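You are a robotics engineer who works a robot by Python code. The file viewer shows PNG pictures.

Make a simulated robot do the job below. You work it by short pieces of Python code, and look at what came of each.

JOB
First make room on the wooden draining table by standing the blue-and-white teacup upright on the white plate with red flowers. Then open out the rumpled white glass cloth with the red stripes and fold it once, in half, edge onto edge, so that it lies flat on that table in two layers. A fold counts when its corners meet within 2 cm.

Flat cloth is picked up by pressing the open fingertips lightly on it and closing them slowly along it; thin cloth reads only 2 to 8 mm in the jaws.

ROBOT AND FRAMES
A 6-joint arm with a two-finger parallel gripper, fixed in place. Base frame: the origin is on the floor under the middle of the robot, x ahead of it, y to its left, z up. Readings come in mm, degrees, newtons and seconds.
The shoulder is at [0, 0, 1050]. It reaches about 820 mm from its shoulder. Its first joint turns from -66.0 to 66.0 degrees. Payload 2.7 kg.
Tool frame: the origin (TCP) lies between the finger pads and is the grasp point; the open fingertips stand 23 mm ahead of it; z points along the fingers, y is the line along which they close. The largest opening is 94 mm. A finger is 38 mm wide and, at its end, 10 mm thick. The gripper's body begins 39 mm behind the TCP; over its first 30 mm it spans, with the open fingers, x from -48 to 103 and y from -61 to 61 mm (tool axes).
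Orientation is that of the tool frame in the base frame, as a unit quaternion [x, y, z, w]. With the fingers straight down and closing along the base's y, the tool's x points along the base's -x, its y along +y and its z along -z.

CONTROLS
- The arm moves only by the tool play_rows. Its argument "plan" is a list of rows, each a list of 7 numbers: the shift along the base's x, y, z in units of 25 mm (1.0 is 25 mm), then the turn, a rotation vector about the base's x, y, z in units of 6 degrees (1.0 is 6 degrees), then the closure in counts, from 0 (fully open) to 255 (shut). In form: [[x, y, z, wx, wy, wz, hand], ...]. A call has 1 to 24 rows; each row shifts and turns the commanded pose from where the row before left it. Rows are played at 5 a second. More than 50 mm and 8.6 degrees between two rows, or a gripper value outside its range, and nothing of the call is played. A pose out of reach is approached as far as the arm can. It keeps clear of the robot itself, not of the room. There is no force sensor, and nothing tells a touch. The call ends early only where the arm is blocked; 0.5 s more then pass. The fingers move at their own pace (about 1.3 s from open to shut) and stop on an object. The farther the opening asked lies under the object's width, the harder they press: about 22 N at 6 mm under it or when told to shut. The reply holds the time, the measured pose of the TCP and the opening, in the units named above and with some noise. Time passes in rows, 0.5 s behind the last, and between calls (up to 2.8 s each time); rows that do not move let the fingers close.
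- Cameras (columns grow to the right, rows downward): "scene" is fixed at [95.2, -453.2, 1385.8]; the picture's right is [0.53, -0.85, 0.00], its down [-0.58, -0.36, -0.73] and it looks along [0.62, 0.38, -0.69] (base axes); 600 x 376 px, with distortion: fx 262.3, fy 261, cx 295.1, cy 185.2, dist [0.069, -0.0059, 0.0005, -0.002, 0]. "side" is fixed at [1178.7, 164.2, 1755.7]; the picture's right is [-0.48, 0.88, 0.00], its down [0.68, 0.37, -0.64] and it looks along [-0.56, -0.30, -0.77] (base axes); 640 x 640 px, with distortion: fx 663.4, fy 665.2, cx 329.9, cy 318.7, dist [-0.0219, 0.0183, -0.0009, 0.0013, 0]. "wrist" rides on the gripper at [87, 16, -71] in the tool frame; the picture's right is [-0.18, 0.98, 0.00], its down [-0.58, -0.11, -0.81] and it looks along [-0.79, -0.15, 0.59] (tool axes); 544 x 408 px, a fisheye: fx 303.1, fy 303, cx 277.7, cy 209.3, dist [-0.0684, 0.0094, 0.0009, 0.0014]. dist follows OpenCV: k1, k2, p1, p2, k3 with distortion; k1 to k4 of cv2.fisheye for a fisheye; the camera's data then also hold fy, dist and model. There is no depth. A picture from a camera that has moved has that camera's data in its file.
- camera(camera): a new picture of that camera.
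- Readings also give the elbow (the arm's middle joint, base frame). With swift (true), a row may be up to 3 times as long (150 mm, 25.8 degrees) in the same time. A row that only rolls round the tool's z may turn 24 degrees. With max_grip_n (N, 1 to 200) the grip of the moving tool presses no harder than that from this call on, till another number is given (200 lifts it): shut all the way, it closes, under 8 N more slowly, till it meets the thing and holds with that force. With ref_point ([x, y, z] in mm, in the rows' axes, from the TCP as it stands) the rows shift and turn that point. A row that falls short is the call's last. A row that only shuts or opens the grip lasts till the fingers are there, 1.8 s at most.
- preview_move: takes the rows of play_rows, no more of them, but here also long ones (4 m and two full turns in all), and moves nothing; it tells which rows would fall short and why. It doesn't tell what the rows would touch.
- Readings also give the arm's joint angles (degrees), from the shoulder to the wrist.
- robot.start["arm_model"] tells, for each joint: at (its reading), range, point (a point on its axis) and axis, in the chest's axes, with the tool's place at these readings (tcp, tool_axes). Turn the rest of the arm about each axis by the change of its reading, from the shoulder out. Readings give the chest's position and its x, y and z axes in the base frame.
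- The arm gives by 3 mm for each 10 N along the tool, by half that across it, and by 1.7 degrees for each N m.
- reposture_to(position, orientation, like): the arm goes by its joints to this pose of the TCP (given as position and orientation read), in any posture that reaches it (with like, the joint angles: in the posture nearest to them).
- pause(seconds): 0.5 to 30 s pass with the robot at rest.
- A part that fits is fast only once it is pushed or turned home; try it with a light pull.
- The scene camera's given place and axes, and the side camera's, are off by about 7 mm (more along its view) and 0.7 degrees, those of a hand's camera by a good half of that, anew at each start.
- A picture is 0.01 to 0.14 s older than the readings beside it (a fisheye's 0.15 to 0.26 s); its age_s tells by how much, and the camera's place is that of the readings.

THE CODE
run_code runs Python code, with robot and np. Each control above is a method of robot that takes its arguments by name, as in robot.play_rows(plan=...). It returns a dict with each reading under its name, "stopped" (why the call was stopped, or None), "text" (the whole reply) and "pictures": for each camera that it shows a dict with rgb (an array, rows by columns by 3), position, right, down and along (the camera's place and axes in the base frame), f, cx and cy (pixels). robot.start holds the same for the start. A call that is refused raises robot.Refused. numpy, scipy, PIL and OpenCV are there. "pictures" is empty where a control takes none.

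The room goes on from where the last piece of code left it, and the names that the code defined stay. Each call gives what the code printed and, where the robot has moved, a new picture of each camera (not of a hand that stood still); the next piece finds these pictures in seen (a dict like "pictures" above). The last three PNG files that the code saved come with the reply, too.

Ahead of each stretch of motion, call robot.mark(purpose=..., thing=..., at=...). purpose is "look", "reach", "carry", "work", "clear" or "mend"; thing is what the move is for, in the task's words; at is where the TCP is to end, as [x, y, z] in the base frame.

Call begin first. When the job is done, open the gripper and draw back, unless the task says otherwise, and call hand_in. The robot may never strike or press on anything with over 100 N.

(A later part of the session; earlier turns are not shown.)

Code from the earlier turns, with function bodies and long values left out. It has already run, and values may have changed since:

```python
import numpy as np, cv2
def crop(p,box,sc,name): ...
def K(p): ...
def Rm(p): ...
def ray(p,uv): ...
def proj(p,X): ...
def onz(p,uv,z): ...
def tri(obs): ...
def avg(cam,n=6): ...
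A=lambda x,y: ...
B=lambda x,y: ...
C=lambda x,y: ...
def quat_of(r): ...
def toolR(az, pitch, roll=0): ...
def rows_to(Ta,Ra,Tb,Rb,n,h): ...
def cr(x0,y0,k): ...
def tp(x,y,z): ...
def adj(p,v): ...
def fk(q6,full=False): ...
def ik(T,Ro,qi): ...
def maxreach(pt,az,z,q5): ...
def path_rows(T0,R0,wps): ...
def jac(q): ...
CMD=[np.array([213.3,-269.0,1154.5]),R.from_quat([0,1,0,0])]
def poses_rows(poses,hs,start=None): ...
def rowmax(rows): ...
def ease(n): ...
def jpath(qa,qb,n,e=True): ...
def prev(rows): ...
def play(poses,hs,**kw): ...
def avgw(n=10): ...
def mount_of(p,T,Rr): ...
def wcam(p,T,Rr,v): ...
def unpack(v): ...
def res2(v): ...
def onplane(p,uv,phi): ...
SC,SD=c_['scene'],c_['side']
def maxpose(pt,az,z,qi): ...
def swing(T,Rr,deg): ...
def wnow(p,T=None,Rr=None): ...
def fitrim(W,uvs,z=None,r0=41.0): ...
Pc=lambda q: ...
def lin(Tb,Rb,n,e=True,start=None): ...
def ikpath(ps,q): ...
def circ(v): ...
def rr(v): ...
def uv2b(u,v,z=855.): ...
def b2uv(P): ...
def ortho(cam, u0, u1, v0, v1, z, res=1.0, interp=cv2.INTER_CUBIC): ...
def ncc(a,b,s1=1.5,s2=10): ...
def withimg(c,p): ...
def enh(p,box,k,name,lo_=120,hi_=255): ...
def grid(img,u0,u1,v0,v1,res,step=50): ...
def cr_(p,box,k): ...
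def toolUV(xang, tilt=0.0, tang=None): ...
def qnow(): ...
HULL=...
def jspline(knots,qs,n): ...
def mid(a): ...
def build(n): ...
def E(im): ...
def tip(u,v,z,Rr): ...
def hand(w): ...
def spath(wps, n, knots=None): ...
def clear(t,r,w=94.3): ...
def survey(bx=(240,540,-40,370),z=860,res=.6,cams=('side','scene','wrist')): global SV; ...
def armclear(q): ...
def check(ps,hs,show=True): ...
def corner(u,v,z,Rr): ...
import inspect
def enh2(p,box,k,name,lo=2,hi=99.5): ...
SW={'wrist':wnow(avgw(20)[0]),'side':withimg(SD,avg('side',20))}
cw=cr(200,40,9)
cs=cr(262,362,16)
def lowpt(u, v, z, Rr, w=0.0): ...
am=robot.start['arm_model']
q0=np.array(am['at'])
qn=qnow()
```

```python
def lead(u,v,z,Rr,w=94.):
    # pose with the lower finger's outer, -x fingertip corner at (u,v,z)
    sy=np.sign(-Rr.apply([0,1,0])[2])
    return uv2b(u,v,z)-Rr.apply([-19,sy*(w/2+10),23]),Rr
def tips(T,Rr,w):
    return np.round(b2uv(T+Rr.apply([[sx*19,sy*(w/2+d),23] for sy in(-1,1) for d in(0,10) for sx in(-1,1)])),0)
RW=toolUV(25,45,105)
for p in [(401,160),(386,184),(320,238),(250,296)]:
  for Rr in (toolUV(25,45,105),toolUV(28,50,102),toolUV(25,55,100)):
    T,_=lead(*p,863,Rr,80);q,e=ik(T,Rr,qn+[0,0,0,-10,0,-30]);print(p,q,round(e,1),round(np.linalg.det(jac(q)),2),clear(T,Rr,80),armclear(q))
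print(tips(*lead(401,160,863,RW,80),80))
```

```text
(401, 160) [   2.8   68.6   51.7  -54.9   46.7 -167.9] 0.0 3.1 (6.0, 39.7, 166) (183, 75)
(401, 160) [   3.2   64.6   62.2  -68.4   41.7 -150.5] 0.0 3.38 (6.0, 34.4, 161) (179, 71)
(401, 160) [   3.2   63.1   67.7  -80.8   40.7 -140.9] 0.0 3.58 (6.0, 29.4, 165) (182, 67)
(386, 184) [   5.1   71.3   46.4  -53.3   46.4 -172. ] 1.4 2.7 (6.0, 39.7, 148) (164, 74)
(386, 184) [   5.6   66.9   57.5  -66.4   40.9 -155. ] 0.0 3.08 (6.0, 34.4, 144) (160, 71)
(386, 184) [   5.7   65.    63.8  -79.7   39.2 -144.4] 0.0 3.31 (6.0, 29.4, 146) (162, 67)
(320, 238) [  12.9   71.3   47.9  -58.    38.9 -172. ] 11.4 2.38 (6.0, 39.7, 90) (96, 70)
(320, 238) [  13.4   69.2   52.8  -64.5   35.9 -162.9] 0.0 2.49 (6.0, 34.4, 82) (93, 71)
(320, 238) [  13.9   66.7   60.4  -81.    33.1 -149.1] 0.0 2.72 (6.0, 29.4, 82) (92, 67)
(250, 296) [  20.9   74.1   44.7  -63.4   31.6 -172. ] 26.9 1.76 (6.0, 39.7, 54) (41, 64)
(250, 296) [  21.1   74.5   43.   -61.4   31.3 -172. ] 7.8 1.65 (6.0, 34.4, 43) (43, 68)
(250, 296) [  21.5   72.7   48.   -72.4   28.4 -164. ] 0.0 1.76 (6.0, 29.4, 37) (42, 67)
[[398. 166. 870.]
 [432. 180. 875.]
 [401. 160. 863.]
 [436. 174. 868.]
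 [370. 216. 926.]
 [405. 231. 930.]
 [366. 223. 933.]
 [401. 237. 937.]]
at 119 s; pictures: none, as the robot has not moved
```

```python
RW=toolUV(27,47,104)
w1=lead(409,153,885,toolUV(42,41,102),72); w2=lead(402,158,863.5,RW,80); w3=lead(378,192,863.5,RW,80)
ps=spath([w1,w2,w3],16,[0,.52,.77,1])
hs=list(np.linspace(hand(50),hand(80),8)[1:])+[hand(80)]*9
ok=check(ps,hs)
fin=uv2b(396,195,912)
for (T,Rr),h in zip(ps,hs):
    w=94.3*(1-h/255);l=Rr.inv().apply(fin-T)
    d=min(np.linalg.norm(np.maximum(np.abs(l-[0,sy*(w/2+7),-8])-[19,7,31],0)) for sy in(-1,1));print(round(d),end=' ')
```

```text
[402.5 182.7 940.3] [   5.    65.4   40.6  -22.2   55.9 -137.2] 0.0 2.97 (71.8, 120.9, 151, 187, 135)
[400.5 183.4 937.4] [   4.6   64.7   43.6  -25.8   53.8 -140.9] 0.0 3.11 (65.4, 111.7, 148, 185, 130)
[398.9 184.2 934.5] [   4.3   64.    46.4  -29.5   51.7 -144.1] 0.0 3.2 (58.9, 102.8, 146, 184, 125)
[397.6 185.  931.4] [   4.    63.6   49.   -33.2   49.8 -146.9] 0.0 3.26 (52.4, 94.3, 146, 183, 120)
[396.6 185.8 928.3] [   3.8   63.2   51.4  -36.9   48.1 -149.2] 0.0 3.3 (45.8, 86.1, 145, 182, 115)
[395.8 186.6 925.1] [   3.6   63.    53.4  -40.7   46.7 -151.2] 0.0 3.32 (39.2, 78.4, 145, 181, 109)
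[395.3 187.3 921.8] [   3.5   63.    55.3  -44.4   45.4 -152.8] 0.0 3.33 (32.7, 71.1, 145, 180, 104)
[394.9 187.9 918.5] [   3.4   63.    56.8  -48.1   44.5 -154.1] 0.0 3.34 (27.4, 64.3, 147, 179, 99)
[395.  188.7 914.6] [   3.2   63.3   58.   -51.8   44.  -155.3] 0.0 3.34 (21.8, 57.2, 150, 179, 93)
[396.2 190.3 909.7] [   3.    64.2   58.3  -55.7   43.9 -156.9] 0.0 3.34 (15.4, 49.1, 155, 180, 85)
[398.  192.4 905.1] [   2.8   65.4   57.9  -58.8   44.1 -158.5] 0.0 3.33 (9.8, 42.2, 160, 181, 78)
[399.8 194.3 902.4] [   2.7   66.3   57.1  -60.2   44.5 -159.8] 0.0 3.29 (6.7, 38.3, 164, 182, 74)
[399.8 197.2 902.3] [   2.8   66.9   55.9  -59.9   44.7 -160.7] 0.0 3.24 (6.5, 38.0, 164, 182, 74)
[394.9 204.9 902.3] [   3.6   67.7   54.3  -59.2   44.5 -162.1] 0.0 3.13 (6.5, 38.0, 159, 175, 74)
[386.5 216.  902.3] [   4.8   68.7   52.2  -58.4   44.2 -164.2] 0.0 2.98 (6.5, 38.0, 149, 165, 74)
[376.3 228.8 902.3] [   6.2   70.    49.6  -57.2   43.9 -166.8] 0.0 2.79 (6.5, 38.0, 138, 154, 74)
[16.3  7.6] every row is in reach min clear (tips, body, cup, arm-cup, arm-table) [  6.5  38.  138.  154.   74. ]
38 39 40 39 38 39 40 41 39 36 33 31 33 39 31 20
at 119 s; pictures: scene, wrist, side
```

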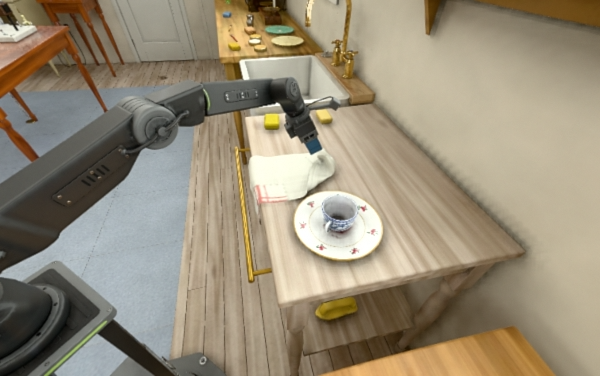

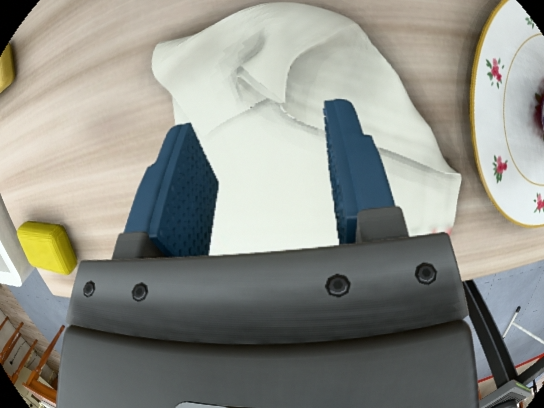

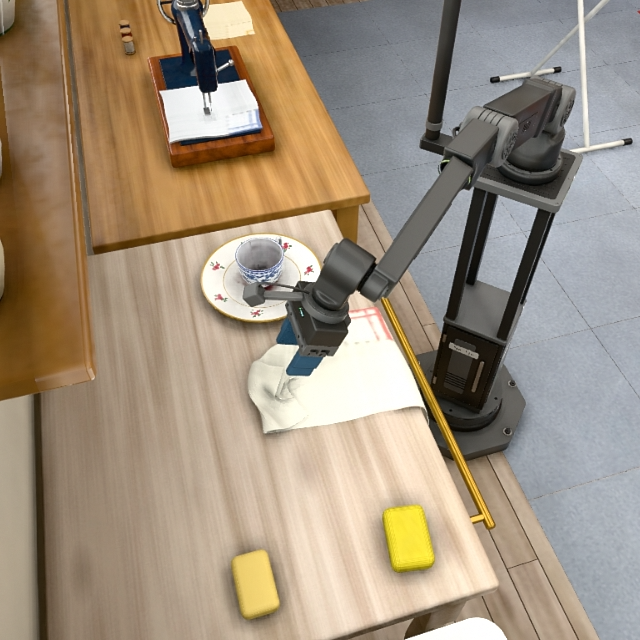

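```python
robot.mark(purpose='reach',thing='glass cloth: fingertip under its turned-in red-side flap',at=[float(x) for x in w3[0]])
r=play(ps,hs)
survey(bx=(220,520,40,330),z=865,res=.5)
enh(SV['wrist'],(40,0,500,300),3,'b.png',60)
```

```text
t 122.9 pos [678.9, -202.6, 917.1] err [-1.9 -0.9 -0.8] [ 0.3 -0.1 -0.1] w 79.5 q [6.2, 69.8, 0.0, 50.0, -57.1, 43.7, -166.4] stopped None
at 123 s; pictures: scene, wrist, side, a.png, b.png
```

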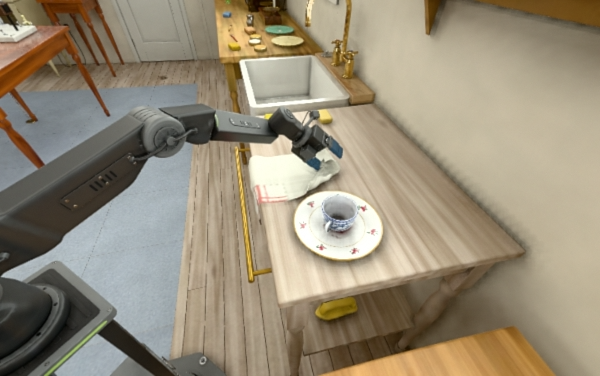

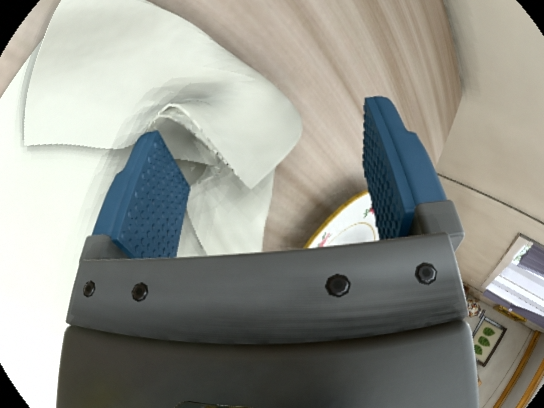

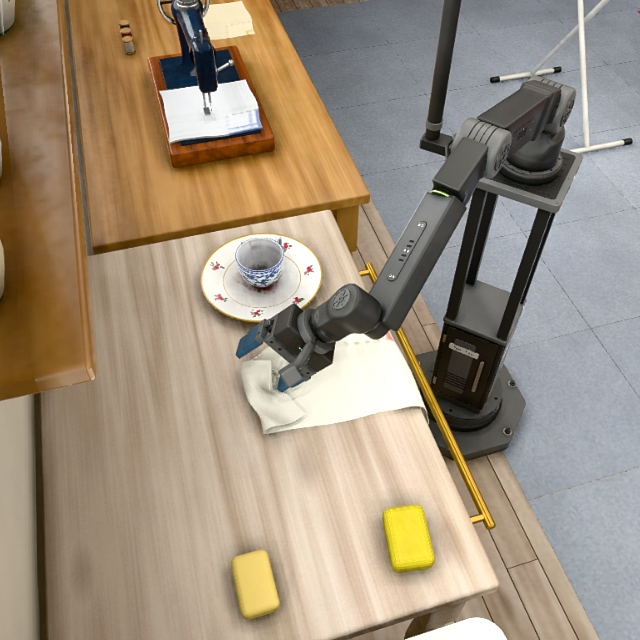

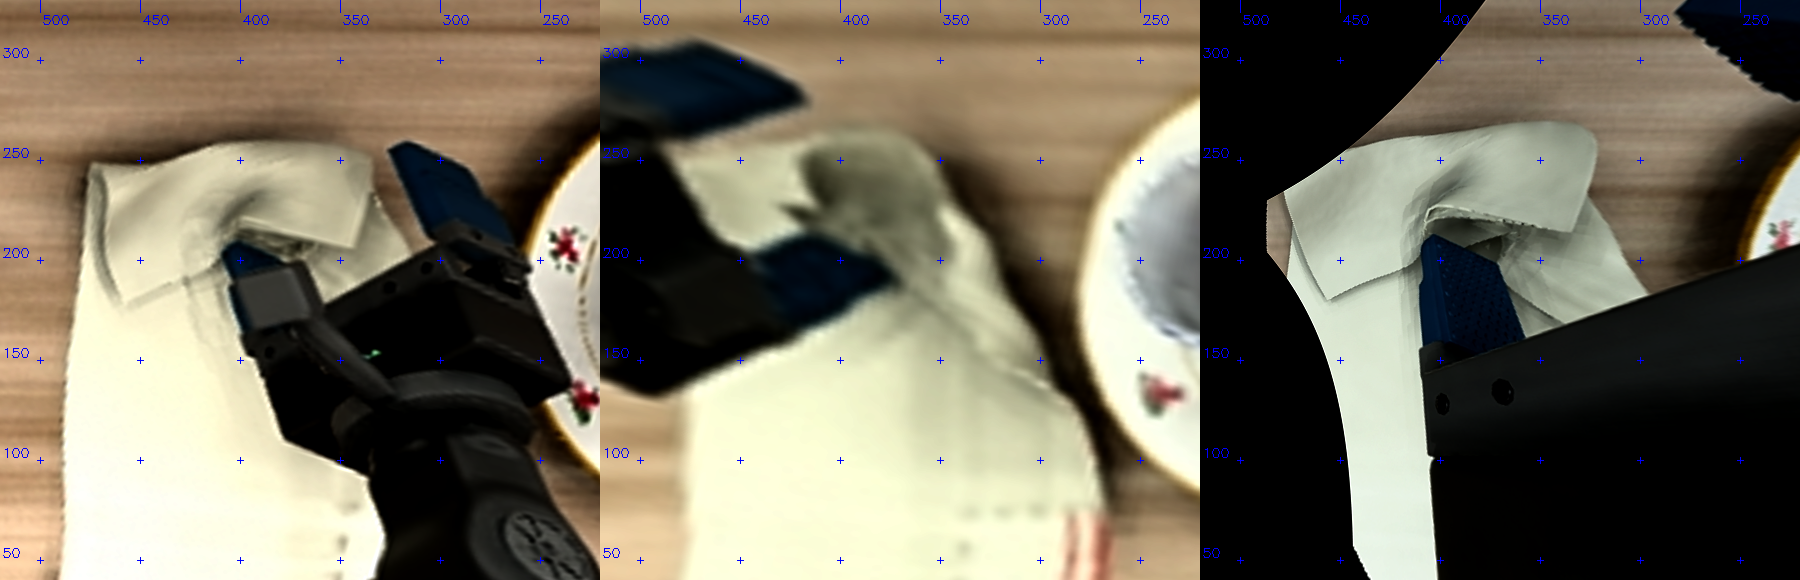

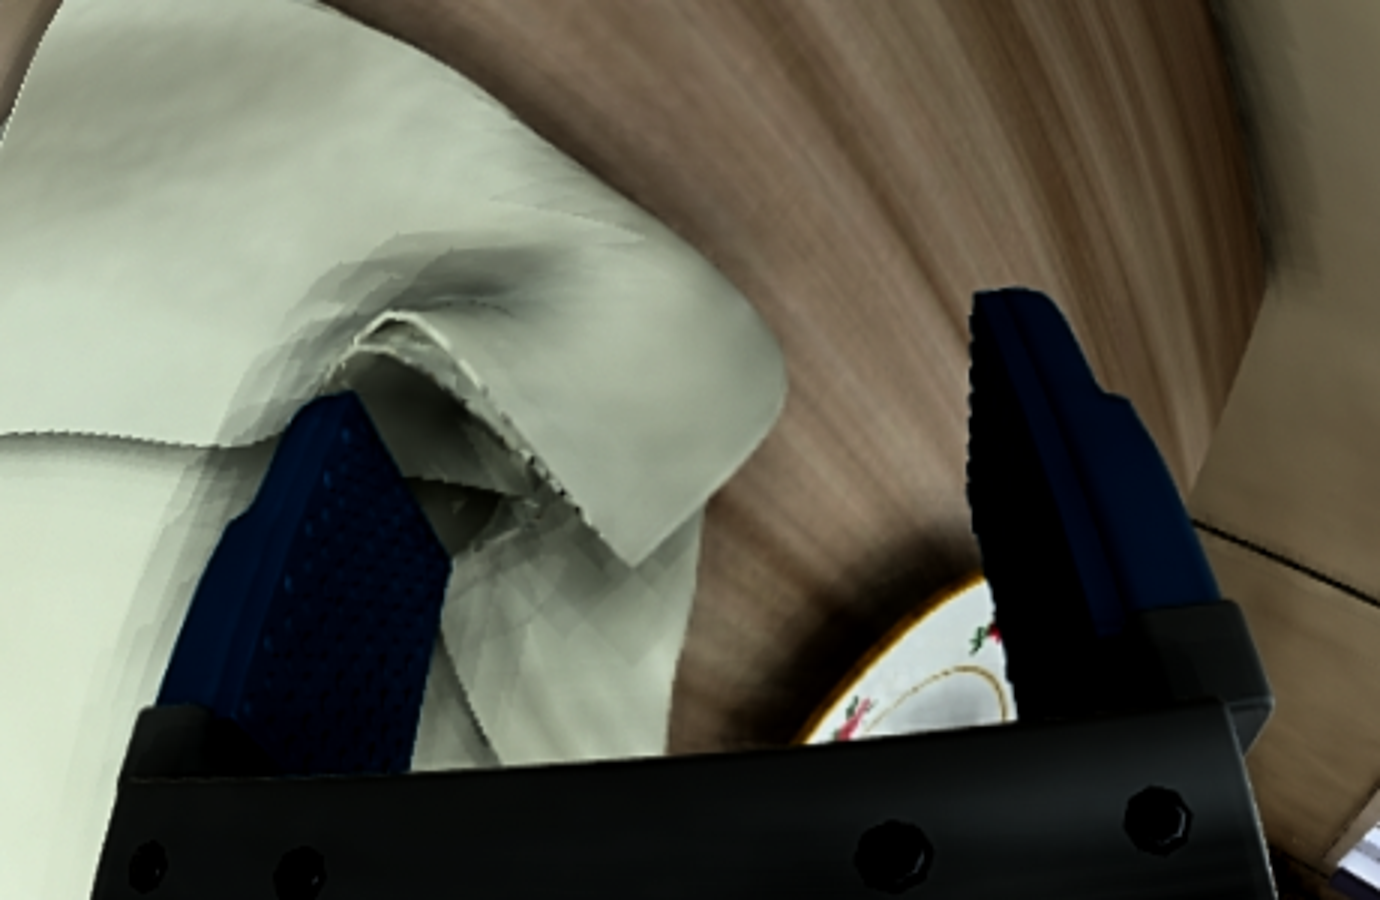

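```python
w4=lead(292,260,863.5,toolUV(29,52,102),80)
ps=lin(*w4,9)
ok=check(ps,hand(80),show=False)
if ok:
    robot.mark(purpose='work',thing='glass cloth: sweep the red-side flap open',at=[float(x) for x in w4[0]])
    r=play(ps,hand(80))
    survey(bx=(200,520,40,350),z=865,res=.52)
    enh(SV['wrist'],(0,0,460,300),3,'b.png',60)
```

```text
[14.7  0.8] every row is in reach min clear (tips, body, cup, arm-cup, arm-table) [ 6.4 32.8 63.  69.  70. ]
t 125.4 pos [662.5, -308.6, 919.6] err [-0.2 -0.5 -0.1] [ 0.  -0.1  0.1] w 79.5 q [16.7, 69.9, 0.0, 52.5, -68.8, 33.2, -160.2] stopped None
at 126 s; pictures: scene, wrist, side, a.png, b.png
```

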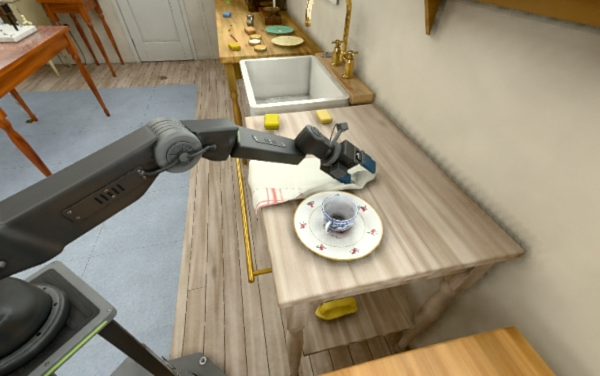

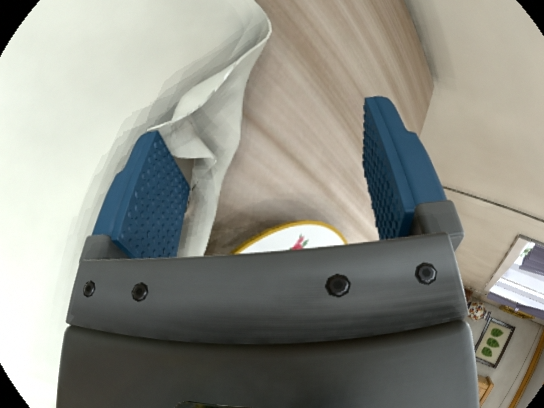

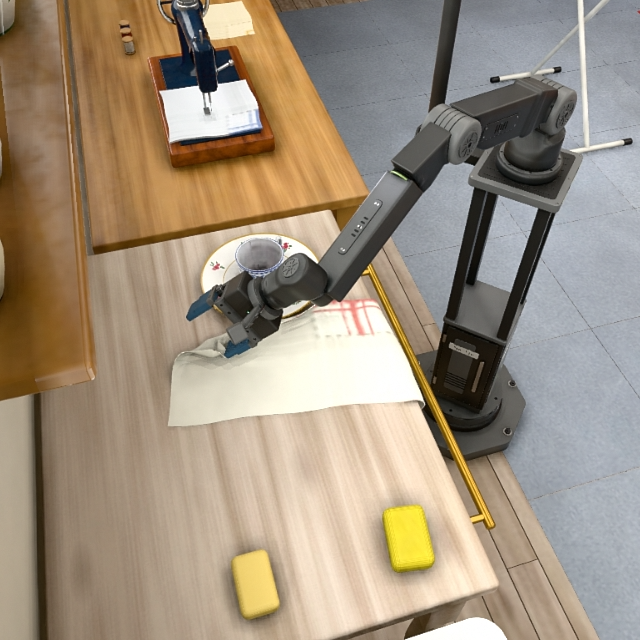

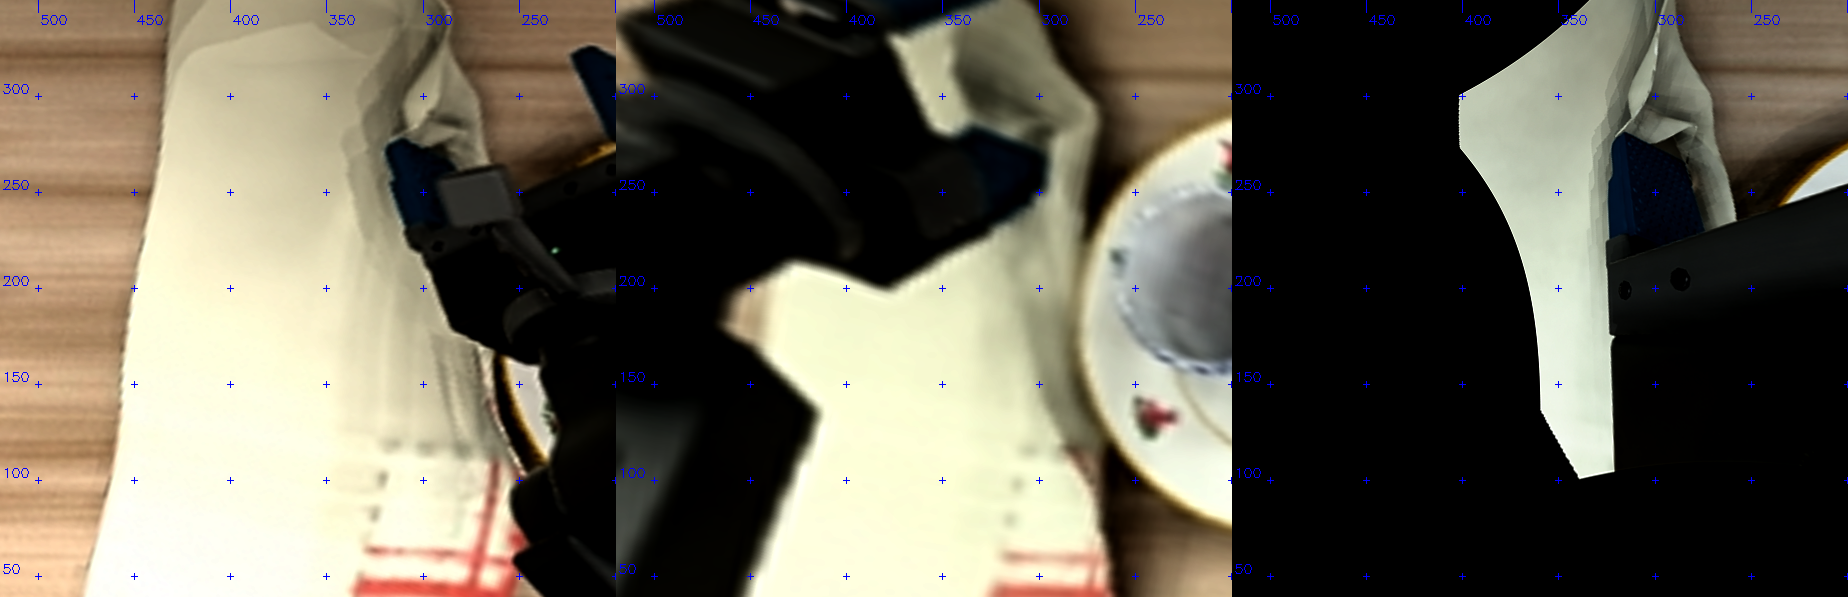

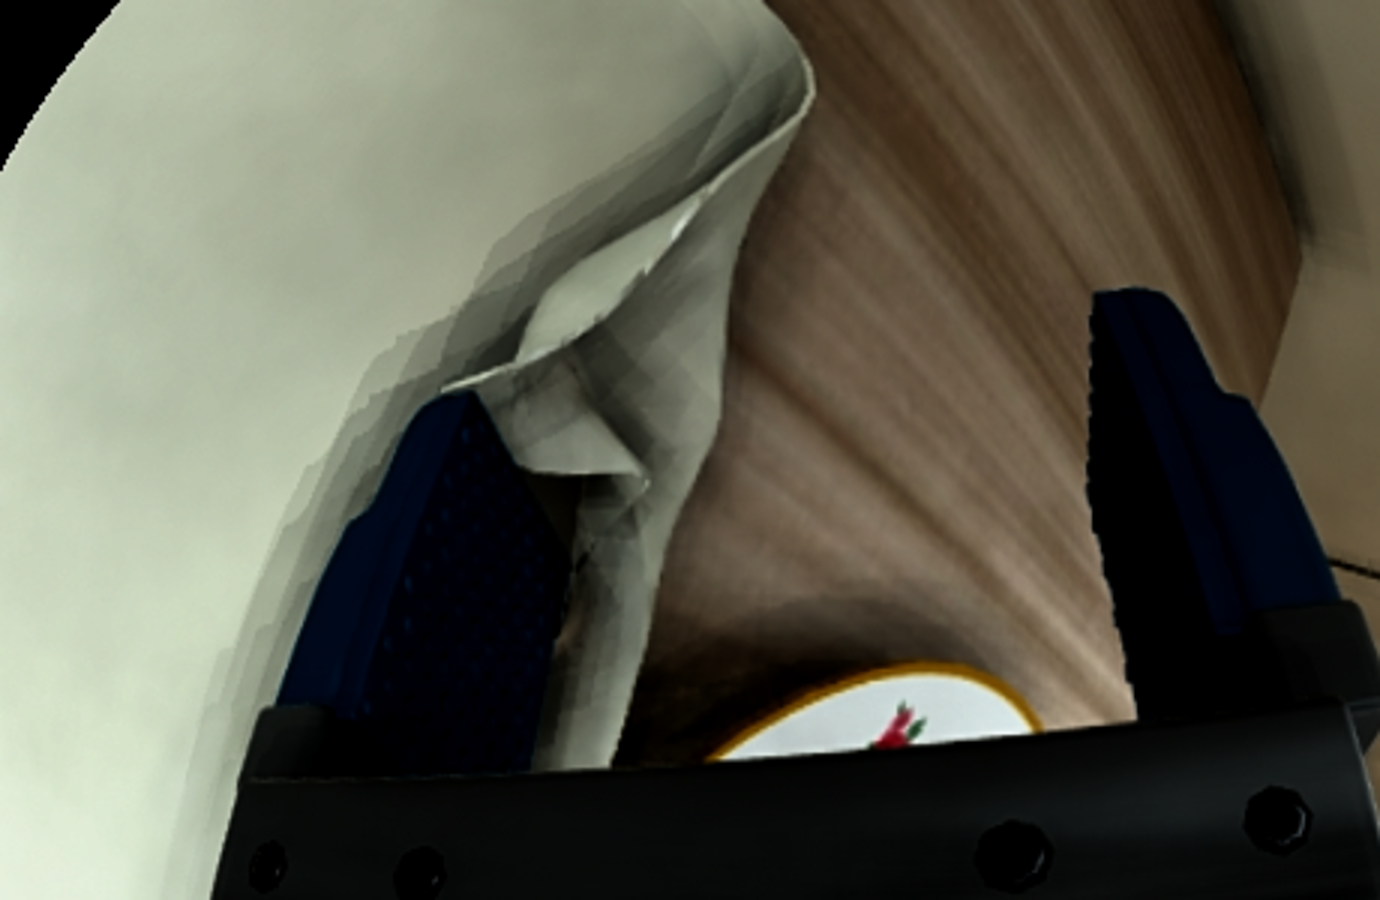

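```python
survey(bx=(170,530,-40,430),z=862,res=.6)
enh(SV['side'],(160,280,330,440),7,'b.png',60)
enh(SV['scene'],(290,140,400,215),11,'c.png',40)
```

```text
at 126 s; pictures: a.png, b.png, c.png
```

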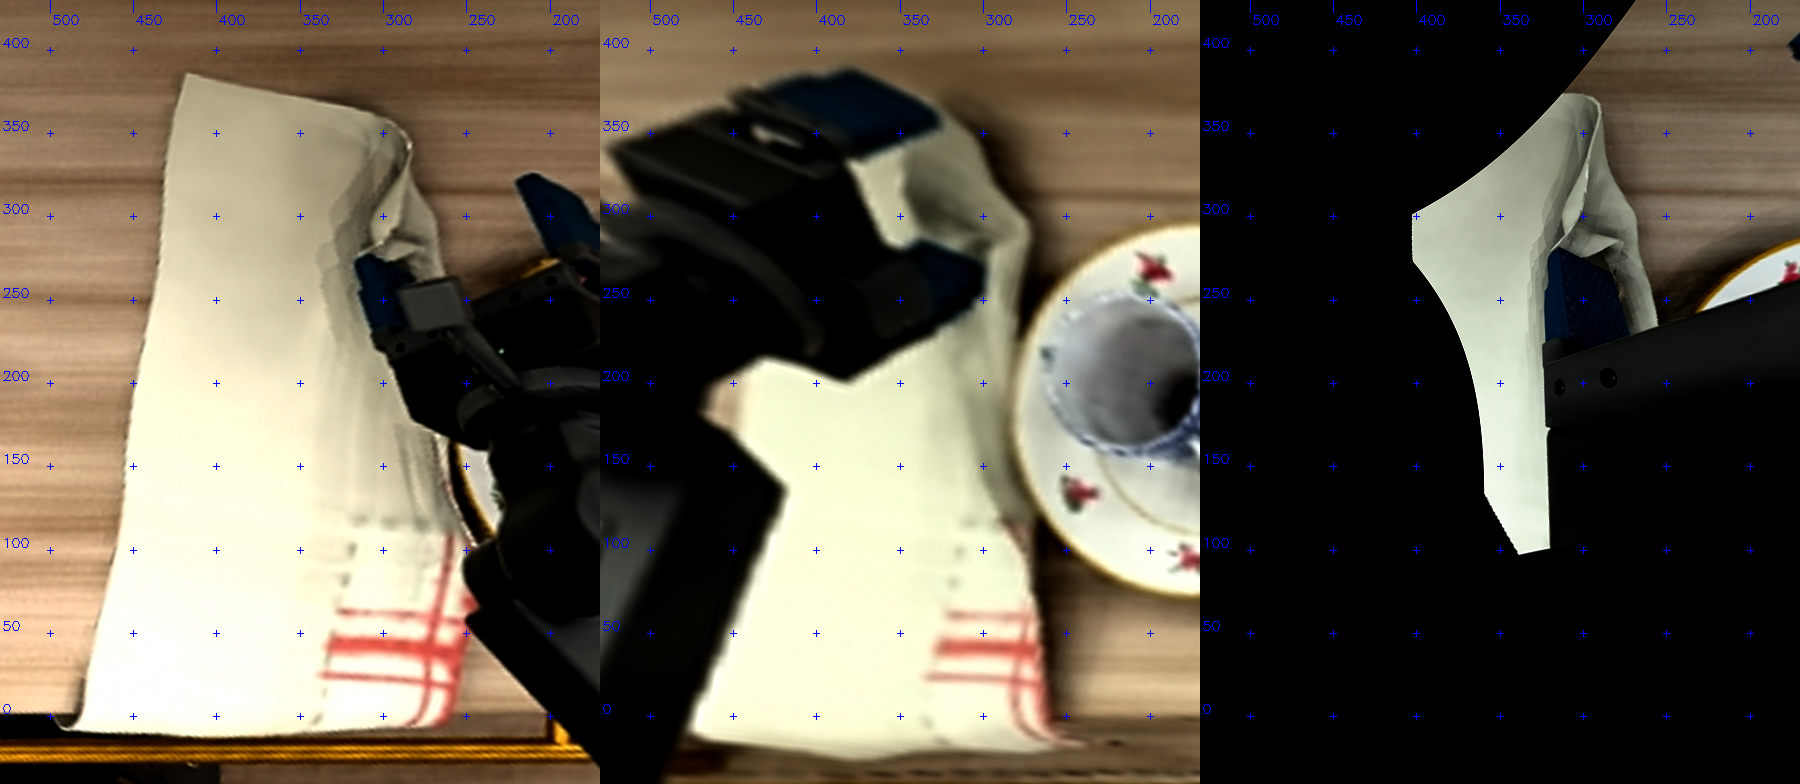

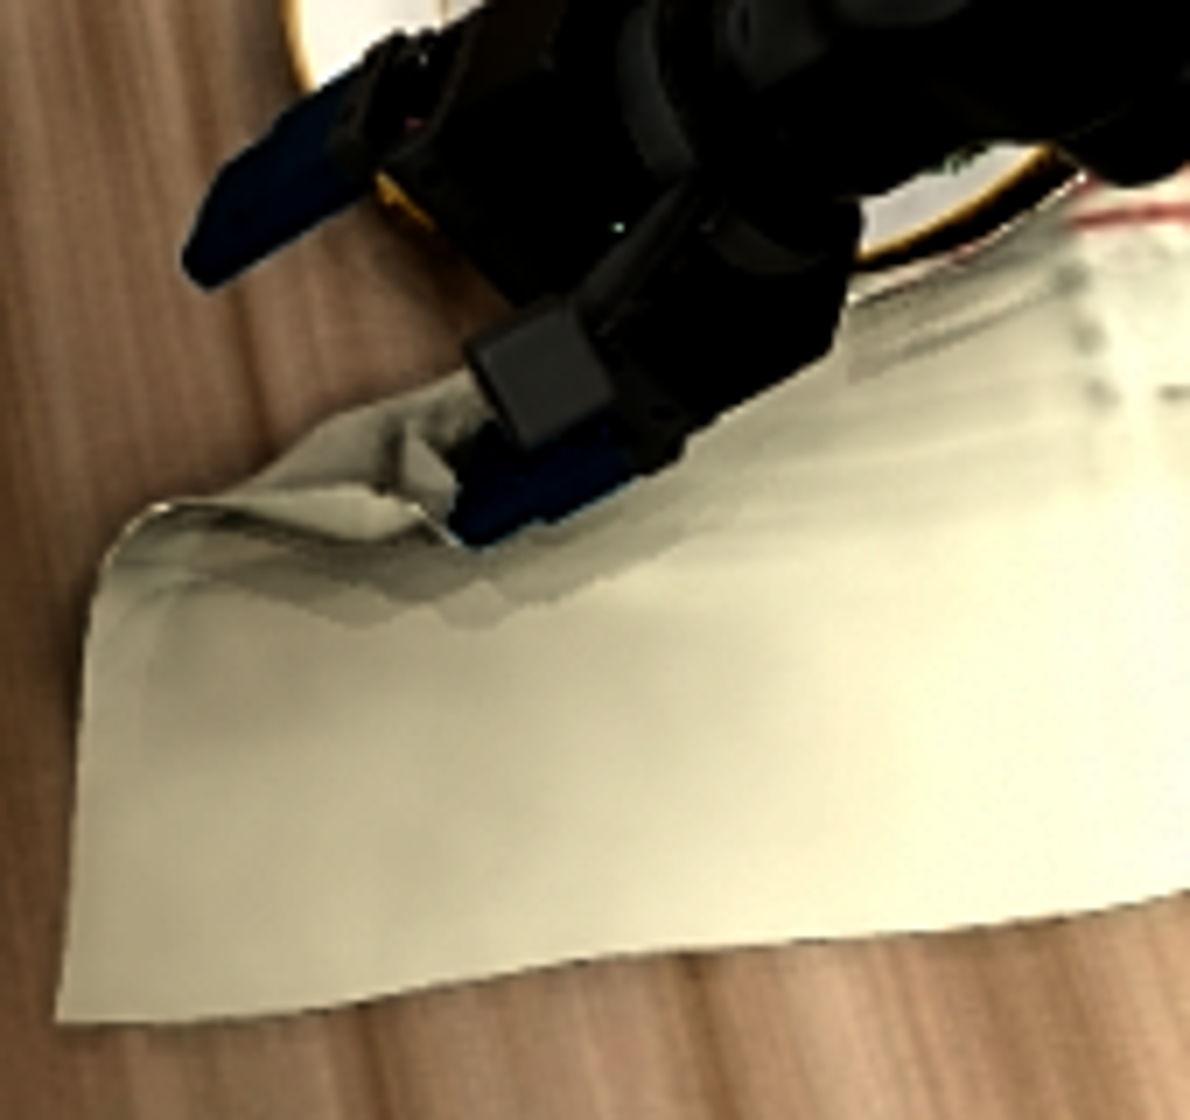

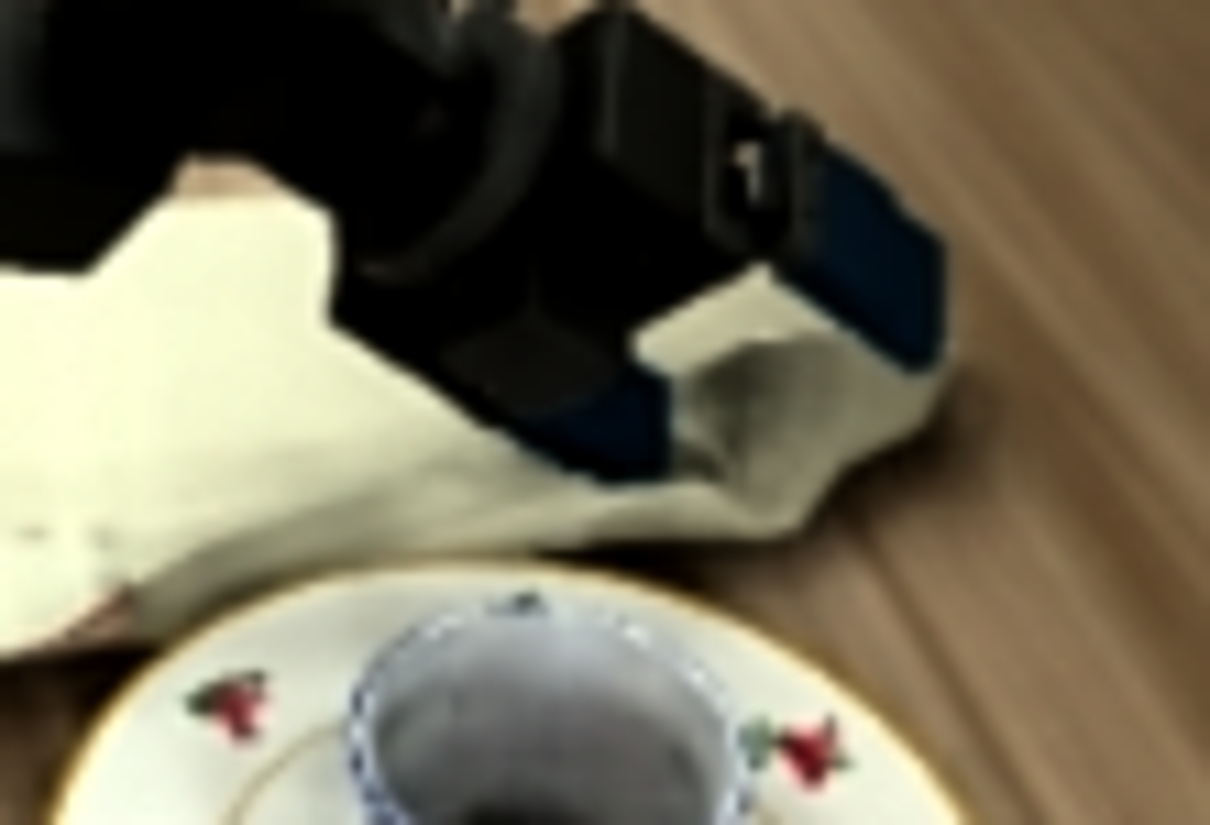

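```python
SW={'wrist':wnow(avgw(20)[0]),'side':withimg(SD,avg('side',20))}
crop({'rgb':np.clip((SW['wrist']['rgb'].astype(float)-40)*1.5,0,255).astype(np.uint8)},(125,10,285,260),5,'b.png')
crop({'rgb':np.clip((SW['side']['rgb'].astype(float)-60)*1.5,0,255).astype(np.uint8)},(165,320,250,385),14,'c.png')
print(tips(*CMD,80))
print(proj(SW['wrist'],CMD[0]+CMD[1].apply([[sx*19,sy*(40+d),23] for sy in(-1,1) for d in(0,10) for sx in(-1,1)])))
```

```text
[[288. 265. 871.]
 [322. 279. 880.]
 [292. 260. 864.]
 [326. 274. 872.]
 [255. 306. 931.]
 [289. 321. 940.]
 [251. 312. 939.]
 [285. 326. 948.]]
[[190.9 189.4]
 [156.8 130. ]
 [173.  192. ]
 [137.1 135.3]
 [362.5 168.9]
 [363.9  97. ]
 [383.9 166.9]
 [390.1  95.7]]
at 126 s; pictures: b.png, c.png
```

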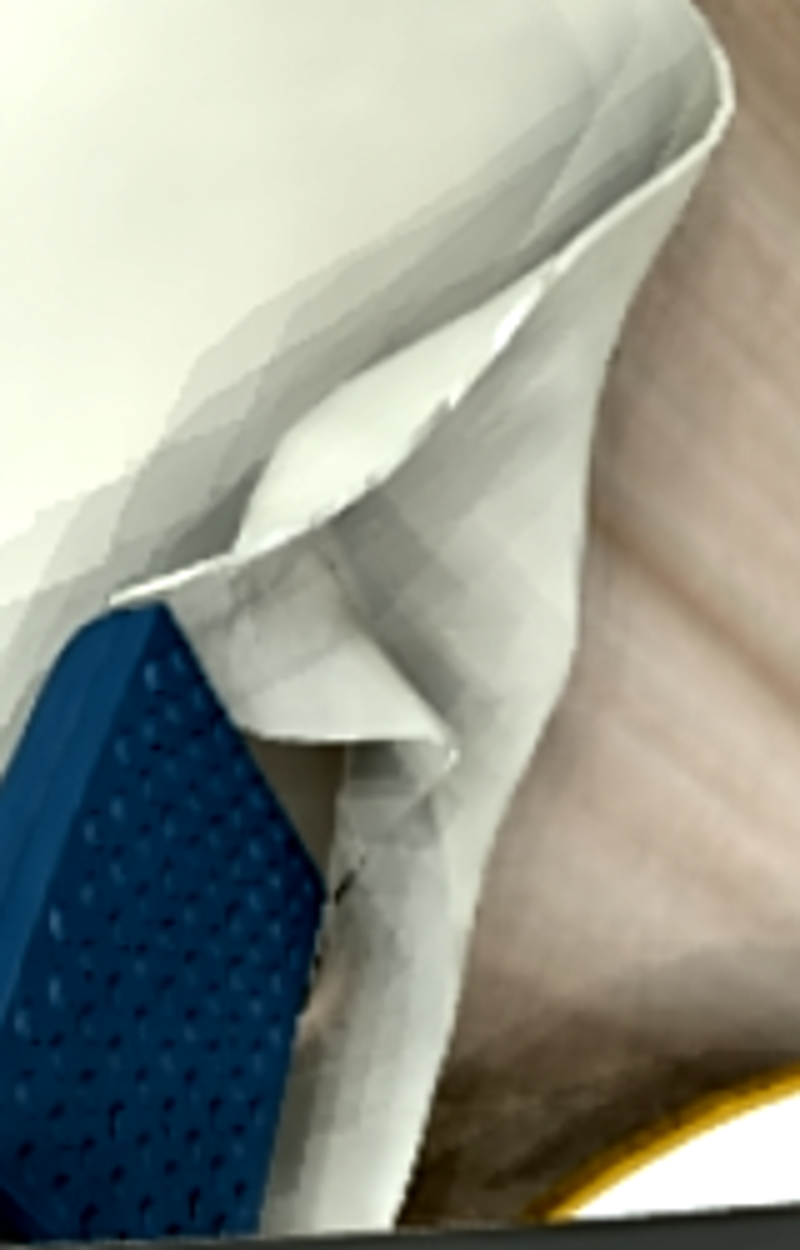

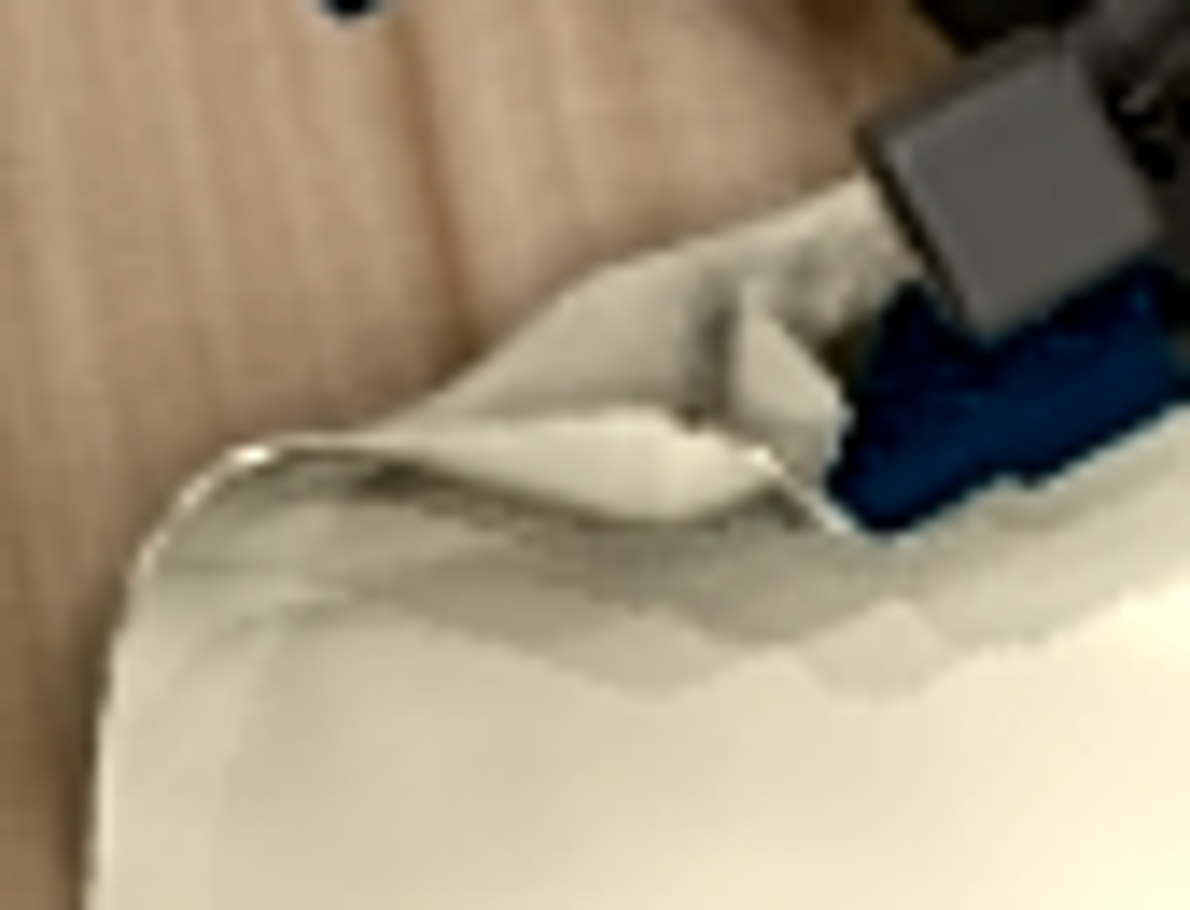

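```python
for end,Rr in [((222,322,880),toolUV(38,52,108)),((215,322,880),toolUV(44,54,112)),((222,325,880),toolUV(46,56,116)),((225,325,885),toolUV(40,52,108))]:
    T,_=lead(*end,Rr,80);q,e=ik(T,Rr,qnow());print(end,q,round(e,1),round(np.linalg.det(jac(q)),2),clear(T,Rr,80),armclear(q),tips(T,Rr,80)[:4].tolist())
```

```text
(222, 322, 880) [  23.2   79.    31.6  -57.6   36.9 -172. ] 10.7 1.11 (23.0, 49.1, 49) (44, 83) [[217.0, 326.0, 887.0], [248.0, 345.0, 898.0], [222.0, 322.0, 880.0], [253.0, 341.0, 890.0]]
(215, 322, 880) [  23.    83.    23.4  -55.5   42.8 -172. ] 4.7 0.54 (23.0, 47.0, 43) (44, 84) [[209.0, 326.0, 888.0], [239.0, 347.0, 899.0], [215.0, 322.0, 880.0], [245.0, 343.0, 892.0]]
(222, 325, 880) [  21.8   86.4   17.8  -57.8   46.4 -171. ] 10.8 0.0 (23.0, 45.0, 51) (46, 82) [[217.0, 328.0, 888.0], [246.0, 350.0, 899.0], [222.0, 325.0, 880.0], [251.0, 347.0, 891.0]]
(225, 325, 885) [  23.1   79.6   29.4  -56.1   37.7 -172. ] 11.6 0.96 (28.0, 54.0, 54) (48, 88) [[220.0, 329.0, 892.0], [250.0, 348.0, 904.0], [225.0, 325.0, 885.0], [256.0, 344.0, 896.0]]
at 126 s; pictures: none, as the robot has not moved
```

```python
w5=lead(281,272,873,toolUV(31,52.5,103),80);w6=lead(254,296,881,toolUV(37,54,105),80);w7=lead(226,318,879,toolUV(43,56,107),80)
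ps=spath([w5,w6,w7],9,[0,.27,.62,1])
ok=check(ps,hand(80))
if ok:
    robot.mark(purpose='work',thing='glass cloth: sweep the red-side flap open',at=[float(x) for x in w7[0]])
    r=play(ps,hand(80))
    survey(bx=(170,530,-40,430),z=862,res=.6)
    enh(SV['side'],(140,270,330,440),6,'b.png',60)
```

```text
[284.5 296.8 910. ] [  17.    70.    51.1  -67.2   33.7 -161.9] 0.0 2.26 (10.8, 37.0, 63, 68, 74)
[278.9 301.9 913.9] [  17.4   70.5   49.5  -66.2   34.1 -162.9] 0.0 2.2 (14.6, 40.5, 61, 66, 78)
[271.9 307.9 917.4] [  18.    71.2   47.7  -65.1   34.6 -163.7] 0.0 2.11 (17.9, 43.4, 59, 64, 81)
[261.8 315.  921. ] [  18.9   71.9   45.8  -64.4   34.9 -163.8] 0.0 2.02 (21.2, 46.2, 55, 60, 84)
[250.8 322.2 923.7] [  19.9   72.7   43.9  -63.9   35.1 -163.4] 0.0 1.91 (23.6, 47.9, 51, 56, 86)
[240.7 328.7 924.3] [  20.8   73.7   42.1  -63.8   35.2 -162.8] 0.0 1.79 (24.0, 47.7, 47, 53, 85)
[231.2 334.5 924.4] [  21.6   74.7   40.3  -63.8   35.3 -162.1] 0.0 1.68 (23.7, 46.8, 43, 49, 85)
[221.9 340.  924.1] [  22.4   75.8   38.6  -63.9   35.3 -161.3] 0.0 1.56 (23.2, 45.6, 40, 46, 83)
[212.7 345.1 923.2] [  23.2   76.8   37.   -64.2   35.3 -160.3] 0.0 1.44 (22.0, 43.7, 37, 42, 82)
[13.2  2. ] every row is in reach min clear (tips, body, cup, arm-cup, arm-table) [10.8 37.  37.  42.  74. ]
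t 128.3 pos [646.4, -396.5, 936.0] err [-0.3  0.6 -0. ] [ 0.4 -0.1  0.2] w 79.5 q [23.3, 76.3, 0.0, 37.9, -64.4, 35.0, -159.8] stopped None
at 128 s; pictures: scene, wrist, side, a.png, b.png
```

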